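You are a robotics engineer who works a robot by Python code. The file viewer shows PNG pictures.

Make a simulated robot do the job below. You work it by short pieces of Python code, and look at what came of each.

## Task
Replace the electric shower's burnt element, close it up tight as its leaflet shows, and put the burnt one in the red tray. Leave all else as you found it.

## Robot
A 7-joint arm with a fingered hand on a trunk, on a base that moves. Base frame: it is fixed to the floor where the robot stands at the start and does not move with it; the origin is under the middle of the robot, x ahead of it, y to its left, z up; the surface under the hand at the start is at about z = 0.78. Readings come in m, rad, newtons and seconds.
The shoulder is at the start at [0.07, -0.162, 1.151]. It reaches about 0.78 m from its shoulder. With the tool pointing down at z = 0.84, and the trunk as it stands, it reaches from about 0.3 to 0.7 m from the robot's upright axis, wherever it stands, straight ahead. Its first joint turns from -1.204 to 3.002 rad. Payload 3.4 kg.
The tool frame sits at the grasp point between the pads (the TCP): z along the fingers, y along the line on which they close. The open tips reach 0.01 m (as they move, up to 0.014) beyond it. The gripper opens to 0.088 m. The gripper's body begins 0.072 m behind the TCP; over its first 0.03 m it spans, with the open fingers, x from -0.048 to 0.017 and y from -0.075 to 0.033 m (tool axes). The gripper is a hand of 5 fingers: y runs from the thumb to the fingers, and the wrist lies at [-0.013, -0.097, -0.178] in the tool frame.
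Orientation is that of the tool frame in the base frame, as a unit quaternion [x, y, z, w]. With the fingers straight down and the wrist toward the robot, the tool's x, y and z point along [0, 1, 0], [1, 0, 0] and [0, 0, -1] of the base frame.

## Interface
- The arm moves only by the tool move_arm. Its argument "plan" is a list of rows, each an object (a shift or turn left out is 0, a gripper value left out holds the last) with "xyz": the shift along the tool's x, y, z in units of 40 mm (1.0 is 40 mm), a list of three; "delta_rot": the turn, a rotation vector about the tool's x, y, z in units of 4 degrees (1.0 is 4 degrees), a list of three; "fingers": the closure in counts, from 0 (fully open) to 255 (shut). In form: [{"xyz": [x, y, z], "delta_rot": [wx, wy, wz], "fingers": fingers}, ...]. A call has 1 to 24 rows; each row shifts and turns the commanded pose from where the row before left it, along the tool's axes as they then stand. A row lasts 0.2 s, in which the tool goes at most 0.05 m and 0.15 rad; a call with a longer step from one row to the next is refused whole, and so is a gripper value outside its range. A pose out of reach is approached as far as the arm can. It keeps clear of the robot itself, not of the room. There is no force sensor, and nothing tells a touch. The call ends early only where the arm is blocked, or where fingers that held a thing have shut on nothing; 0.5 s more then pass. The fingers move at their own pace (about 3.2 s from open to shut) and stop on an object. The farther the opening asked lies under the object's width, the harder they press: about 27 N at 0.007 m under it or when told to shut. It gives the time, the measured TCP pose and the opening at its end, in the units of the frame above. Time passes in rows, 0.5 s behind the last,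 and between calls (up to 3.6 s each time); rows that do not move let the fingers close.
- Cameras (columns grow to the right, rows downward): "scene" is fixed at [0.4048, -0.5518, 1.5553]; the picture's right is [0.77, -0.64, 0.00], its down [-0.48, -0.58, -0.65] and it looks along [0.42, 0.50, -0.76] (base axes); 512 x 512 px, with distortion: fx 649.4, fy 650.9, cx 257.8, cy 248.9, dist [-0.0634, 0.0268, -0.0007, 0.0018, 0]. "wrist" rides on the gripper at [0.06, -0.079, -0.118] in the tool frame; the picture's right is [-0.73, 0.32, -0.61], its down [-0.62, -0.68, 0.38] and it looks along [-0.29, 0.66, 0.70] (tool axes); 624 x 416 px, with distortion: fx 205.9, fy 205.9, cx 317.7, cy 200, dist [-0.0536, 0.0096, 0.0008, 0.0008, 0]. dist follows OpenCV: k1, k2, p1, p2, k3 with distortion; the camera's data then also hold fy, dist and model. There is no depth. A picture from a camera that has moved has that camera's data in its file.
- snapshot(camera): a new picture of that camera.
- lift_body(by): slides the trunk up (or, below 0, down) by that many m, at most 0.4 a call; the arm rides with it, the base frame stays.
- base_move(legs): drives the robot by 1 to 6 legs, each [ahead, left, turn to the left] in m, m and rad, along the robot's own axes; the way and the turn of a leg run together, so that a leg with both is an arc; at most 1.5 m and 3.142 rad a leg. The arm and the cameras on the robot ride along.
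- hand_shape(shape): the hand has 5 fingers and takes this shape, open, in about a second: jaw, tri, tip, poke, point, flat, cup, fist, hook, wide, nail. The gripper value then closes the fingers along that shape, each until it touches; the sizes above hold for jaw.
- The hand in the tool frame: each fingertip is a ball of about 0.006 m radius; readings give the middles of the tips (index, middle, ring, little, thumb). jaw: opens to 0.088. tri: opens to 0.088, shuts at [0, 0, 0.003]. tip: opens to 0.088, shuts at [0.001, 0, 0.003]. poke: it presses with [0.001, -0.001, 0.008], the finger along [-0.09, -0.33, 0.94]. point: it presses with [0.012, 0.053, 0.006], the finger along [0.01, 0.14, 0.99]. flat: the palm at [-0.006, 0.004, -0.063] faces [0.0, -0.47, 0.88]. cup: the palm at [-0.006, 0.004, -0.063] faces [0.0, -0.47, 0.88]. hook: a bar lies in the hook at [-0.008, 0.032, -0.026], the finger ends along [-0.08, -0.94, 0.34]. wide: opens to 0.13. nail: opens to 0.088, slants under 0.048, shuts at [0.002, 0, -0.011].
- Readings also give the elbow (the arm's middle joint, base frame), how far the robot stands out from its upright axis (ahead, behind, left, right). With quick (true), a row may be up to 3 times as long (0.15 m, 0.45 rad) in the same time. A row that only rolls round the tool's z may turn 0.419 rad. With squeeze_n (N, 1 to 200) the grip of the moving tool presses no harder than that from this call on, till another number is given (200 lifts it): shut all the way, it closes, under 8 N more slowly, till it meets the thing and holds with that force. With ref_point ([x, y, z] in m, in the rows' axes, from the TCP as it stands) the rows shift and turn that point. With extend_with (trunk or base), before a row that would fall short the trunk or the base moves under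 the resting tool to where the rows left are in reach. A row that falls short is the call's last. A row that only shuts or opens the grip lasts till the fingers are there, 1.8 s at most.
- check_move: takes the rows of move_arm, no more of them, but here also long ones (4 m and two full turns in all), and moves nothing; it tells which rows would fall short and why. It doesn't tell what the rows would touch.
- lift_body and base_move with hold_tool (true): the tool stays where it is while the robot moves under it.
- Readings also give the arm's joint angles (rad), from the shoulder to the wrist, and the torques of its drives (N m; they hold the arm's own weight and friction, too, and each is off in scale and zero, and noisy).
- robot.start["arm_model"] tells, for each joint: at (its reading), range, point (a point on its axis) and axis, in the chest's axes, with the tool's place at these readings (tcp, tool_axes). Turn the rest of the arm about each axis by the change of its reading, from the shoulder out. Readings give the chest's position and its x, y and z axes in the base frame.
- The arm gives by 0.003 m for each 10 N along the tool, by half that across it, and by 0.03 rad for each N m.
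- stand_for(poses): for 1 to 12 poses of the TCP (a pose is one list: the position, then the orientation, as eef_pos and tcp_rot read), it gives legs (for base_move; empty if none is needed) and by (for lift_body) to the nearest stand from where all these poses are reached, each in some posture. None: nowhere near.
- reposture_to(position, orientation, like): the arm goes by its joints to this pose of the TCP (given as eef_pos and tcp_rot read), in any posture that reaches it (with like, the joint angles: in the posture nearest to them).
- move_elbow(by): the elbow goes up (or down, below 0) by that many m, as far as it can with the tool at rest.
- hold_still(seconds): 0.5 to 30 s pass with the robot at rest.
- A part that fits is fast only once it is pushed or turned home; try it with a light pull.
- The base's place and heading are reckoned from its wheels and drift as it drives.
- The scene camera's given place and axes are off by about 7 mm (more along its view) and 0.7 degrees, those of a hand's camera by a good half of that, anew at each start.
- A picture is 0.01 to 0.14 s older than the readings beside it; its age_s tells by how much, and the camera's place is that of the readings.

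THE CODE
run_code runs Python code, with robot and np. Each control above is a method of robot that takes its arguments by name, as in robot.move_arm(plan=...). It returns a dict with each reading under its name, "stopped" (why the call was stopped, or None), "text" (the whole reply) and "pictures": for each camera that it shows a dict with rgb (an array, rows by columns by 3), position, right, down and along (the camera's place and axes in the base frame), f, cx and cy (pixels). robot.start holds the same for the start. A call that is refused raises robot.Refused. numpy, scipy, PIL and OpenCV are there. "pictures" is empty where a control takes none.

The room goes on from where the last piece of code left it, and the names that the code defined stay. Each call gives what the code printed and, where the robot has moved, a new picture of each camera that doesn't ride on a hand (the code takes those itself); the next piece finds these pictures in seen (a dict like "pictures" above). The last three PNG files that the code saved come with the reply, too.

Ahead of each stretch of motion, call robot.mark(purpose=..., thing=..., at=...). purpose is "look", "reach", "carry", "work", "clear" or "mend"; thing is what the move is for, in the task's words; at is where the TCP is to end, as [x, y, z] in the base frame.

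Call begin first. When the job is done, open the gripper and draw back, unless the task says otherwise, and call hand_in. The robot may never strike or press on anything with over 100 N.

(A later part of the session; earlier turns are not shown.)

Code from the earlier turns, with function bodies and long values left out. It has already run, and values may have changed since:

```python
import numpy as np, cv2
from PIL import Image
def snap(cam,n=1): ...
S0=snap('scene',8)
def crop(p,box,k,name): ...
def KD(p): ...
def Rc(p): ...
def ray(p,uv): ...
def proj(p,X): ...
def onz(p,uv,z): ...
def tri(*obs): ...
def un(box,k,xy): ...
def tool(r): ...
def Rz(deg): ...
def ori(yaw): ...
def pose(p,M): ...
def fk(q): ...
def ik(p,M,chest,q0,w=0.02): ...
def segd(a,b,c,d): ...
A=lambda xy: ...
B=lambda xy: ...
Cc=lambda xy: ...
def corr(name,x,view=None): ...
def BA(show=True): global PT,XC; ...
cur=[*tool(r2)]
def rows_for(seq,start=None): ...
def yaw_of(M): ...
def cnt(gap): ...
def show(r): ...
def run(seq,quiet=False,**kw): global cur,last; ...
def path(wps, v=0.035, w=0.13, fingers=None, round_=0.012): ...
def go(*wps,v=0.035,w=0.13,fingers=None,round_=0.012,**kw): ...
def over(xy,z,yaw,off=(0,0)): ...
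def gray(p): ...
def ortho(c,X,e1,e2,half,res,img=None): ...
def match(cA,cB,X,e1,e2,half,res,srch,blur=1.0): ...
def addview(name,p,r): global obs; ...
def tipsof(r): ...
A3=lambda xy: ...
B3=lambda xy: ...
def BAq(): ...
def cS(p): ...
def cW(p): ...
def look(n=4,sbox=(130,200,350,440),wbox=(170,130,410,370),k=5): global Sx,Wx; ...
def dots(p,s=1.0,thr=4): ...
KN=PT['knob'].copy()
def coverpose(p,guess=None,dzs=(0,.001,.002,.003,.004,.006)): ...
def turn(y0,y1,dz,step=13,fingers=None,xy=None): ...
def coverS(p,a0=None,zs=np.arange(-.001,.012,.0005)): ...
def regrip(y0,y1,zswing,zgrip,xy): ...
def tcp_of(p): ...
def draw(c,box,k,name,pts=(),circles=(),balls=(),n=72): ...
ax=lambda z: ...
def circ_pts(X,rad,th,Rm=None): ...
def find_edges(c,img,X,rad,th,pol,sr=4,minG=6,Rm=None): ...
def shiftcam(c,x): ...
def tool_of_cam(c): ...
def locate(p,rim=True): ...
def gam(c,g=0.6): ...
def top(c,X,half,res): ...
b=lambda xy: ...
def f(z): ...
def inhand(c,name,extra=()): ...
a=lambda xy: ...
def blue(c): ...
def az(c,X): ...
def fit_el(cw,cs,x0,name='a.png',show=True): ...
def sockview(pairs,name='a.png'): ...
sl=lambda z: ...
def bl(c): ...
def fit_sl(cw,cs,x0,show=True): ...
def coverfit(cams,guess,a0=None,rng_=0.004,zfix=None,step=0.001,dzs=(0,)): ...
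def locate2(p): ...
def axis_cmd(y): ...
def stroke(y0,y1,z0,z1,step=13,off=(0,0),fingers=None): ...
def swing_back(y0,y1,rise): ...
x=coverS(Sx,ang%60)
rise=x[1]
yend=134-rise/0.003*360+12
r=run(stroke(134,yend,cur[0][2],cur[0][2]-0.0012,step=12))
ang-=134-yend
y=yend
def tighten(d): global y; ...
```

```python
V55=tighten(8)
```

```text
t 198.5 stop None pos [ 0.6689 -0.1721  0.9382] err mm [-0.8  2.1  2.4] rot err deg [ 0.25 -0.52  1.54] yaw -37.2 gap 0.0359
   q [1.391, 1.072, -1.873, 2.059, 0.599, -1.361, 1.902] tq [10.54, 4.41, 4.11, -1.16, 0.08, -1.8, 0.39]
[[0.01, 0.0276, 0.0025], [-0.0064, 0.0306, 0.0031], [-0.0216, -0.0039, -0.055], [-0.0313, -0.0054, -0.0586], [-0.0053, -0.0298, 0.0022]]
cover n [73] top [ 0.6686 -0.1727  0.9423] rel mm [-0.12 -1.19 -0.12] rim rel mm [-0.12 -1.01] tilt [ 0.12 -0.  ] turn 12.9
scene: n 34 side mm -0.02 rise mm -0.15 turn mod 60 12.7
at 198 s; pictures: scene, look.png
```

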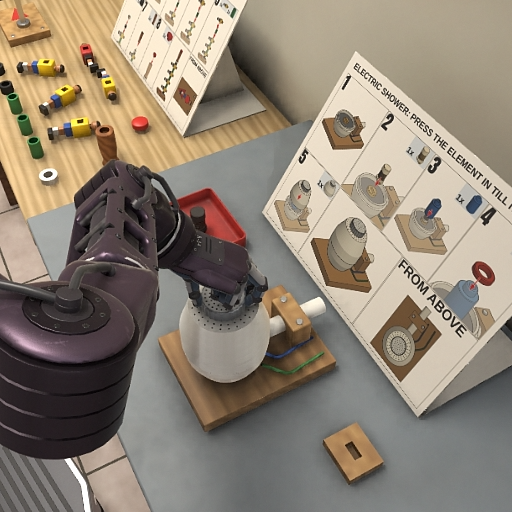

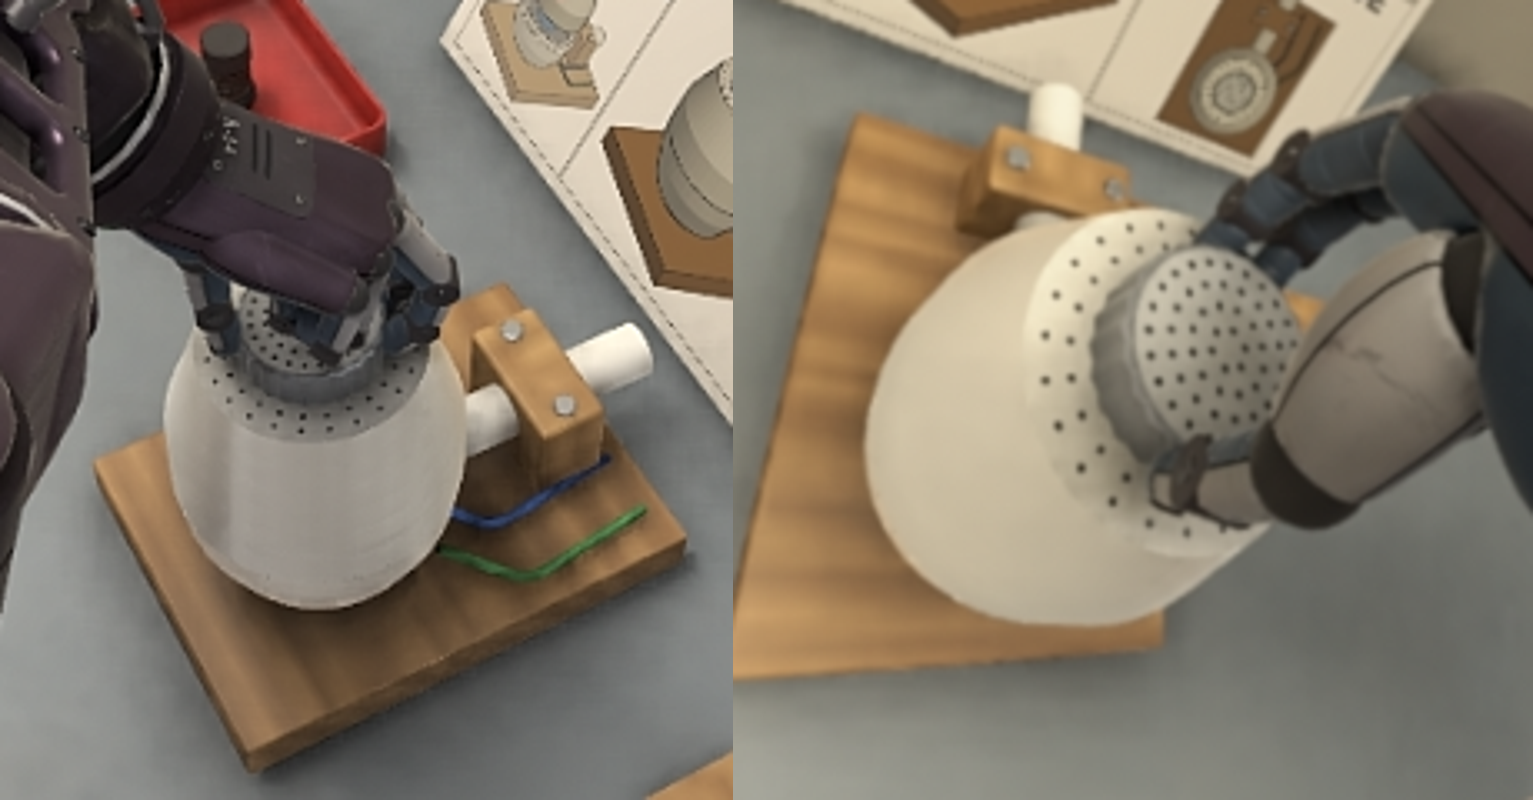

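```python
robot.mark(purpose='clear',thing="electric shower's cover",at=[0.60,-0.11,1.04])
r=run([(cur[0],cur[1],cnt(0.070))]);print(r['fingertips'])
sq=path([(cur[0]+[0,0,.055],ori(-33)),over([0.60,-0.11],1.04,0)],v=0.025,fingers=0)
print(robot.check_move(plan=rows_for(sq))['text'][:200])
r=run(sq)
V56=look(n=10,sbox=(110,170,410,512),wbox=(100,60,450,416));coverS(Sx,13)
a_=np.array(Image.fromarray(S0['rgb']).resize((800,800),Image.BICUBIC));b_=np.array(Image.fromarray(Sx['rgb']).resize((800,800),Image.BICUBIC))
Image.fromarray(np.hstack([a_,b_])).save('a.png')
```

```text
t 199.8 stop None pos [ 0.6673 -0.1735  0.9395] err mm [-2.4  0.7  3.7] rot err deg [-0.16 -0.2   0.16] yaw -38.6 gap 0.0702
   q [1.395, 1.066, -1.874, 2.053, 0.613, -1.381, 1.915] tq [10.27, 1.08, 4.21, 0.63, -0.34, -0.12, -0.08]
[[0.0079, 0.0414, 0.0046], [-0.0069, 0.0414, 0.0028], [-0.0216, -0.0062, -0.049], [-0.0307, -0.0071, -0.0524], [-0.0002, -0.0425, 0.0023]]
every row is in reach
fingertips at the last pose, as now bent (base frame): [[0.639, -0.102, 1.04], [0.639, -0.117, 1.041], [0.592, -0.131, 1.093], [0.591, -0.141, 1.097], [0.556, -0.11, 1.042]]
t 202.0 stop None pos [ 0.5972 -0.1099  1.0459] err mm [-2.8  0.1  5.9] rot err deg [ 0.16 -0.16  0.16] yaw 0.2 gap 0.0825
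   q [1.782, 1.292, -1.953, 2.501, 0.822, -1.229, 1.37] tq [6.93, -1.73, 3.81, -0.03, -0.29, 0.17, -0.1]
scene: n 99 side mm 0.01 rise mm 0.03 turn mod 60 12.7
at 202 s; pictures: scene, look.png, a.png
```

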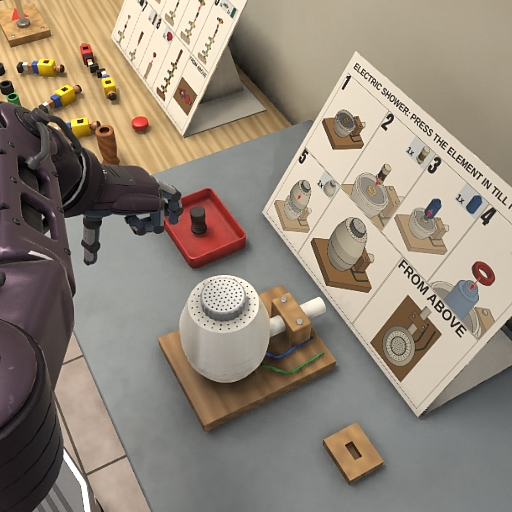

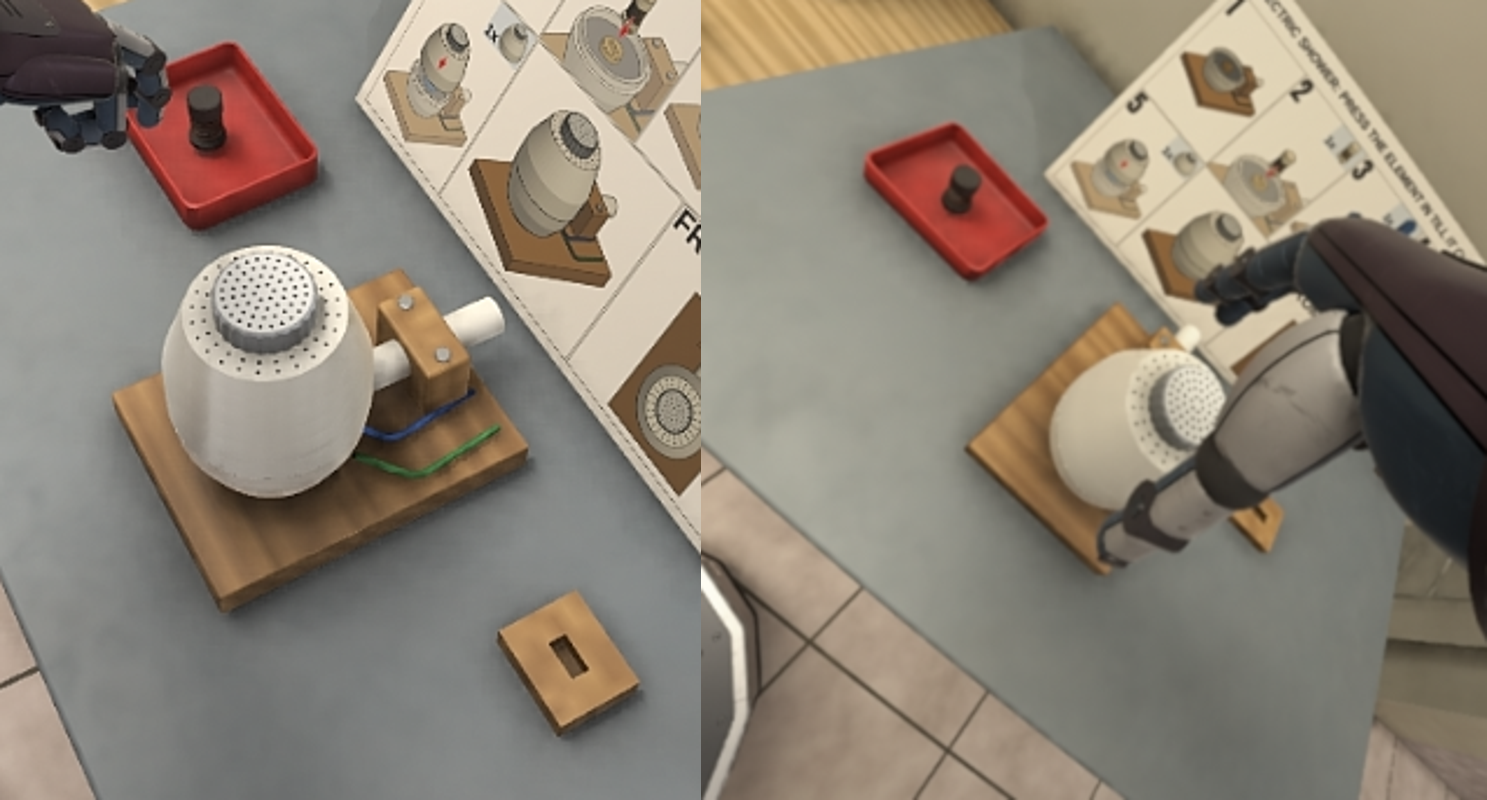

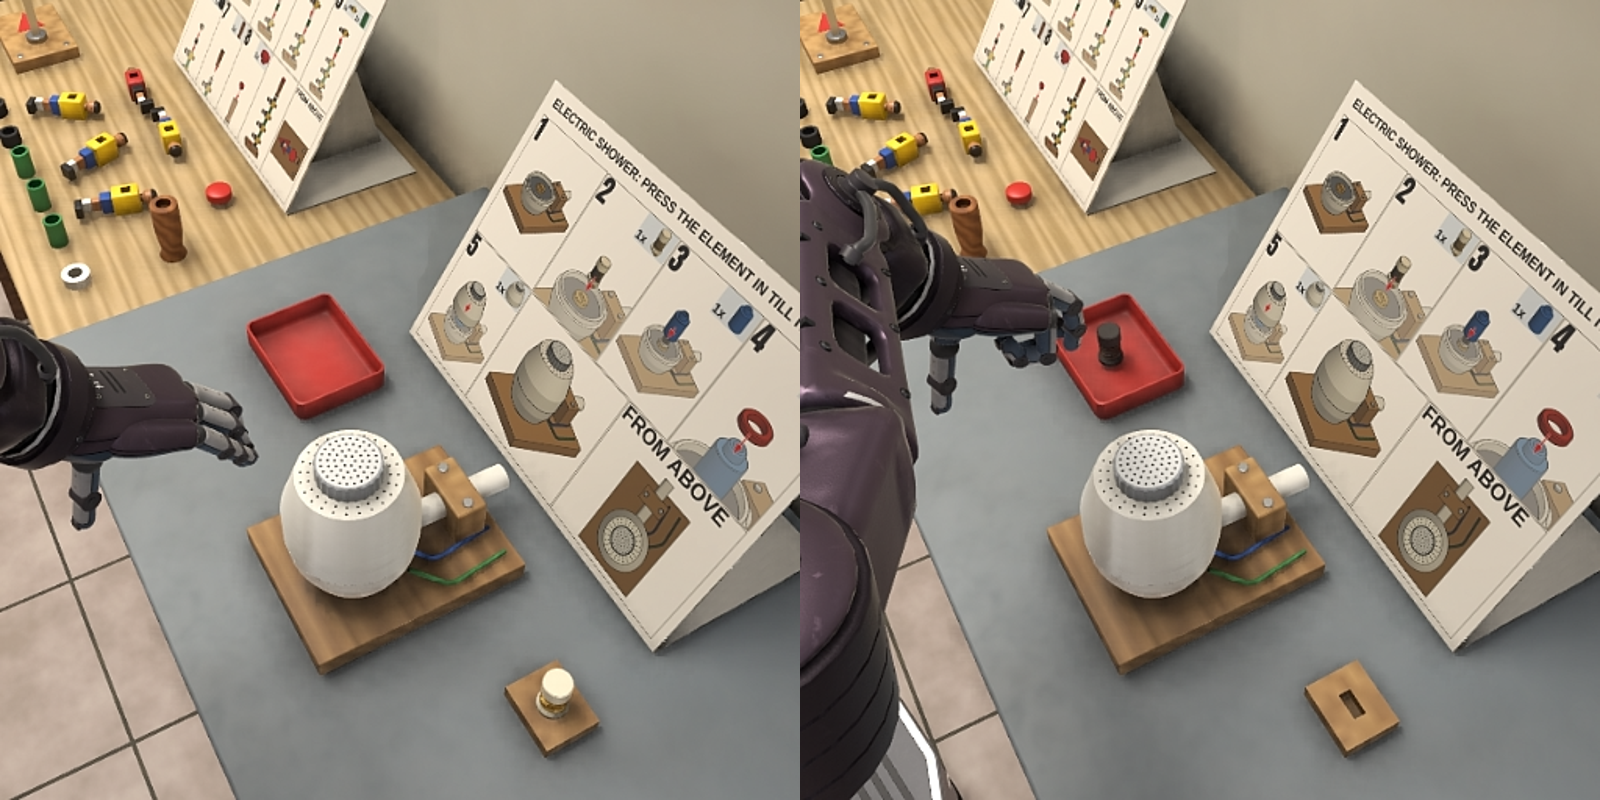

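Request:
hand_in()

```text
Handed in.
```

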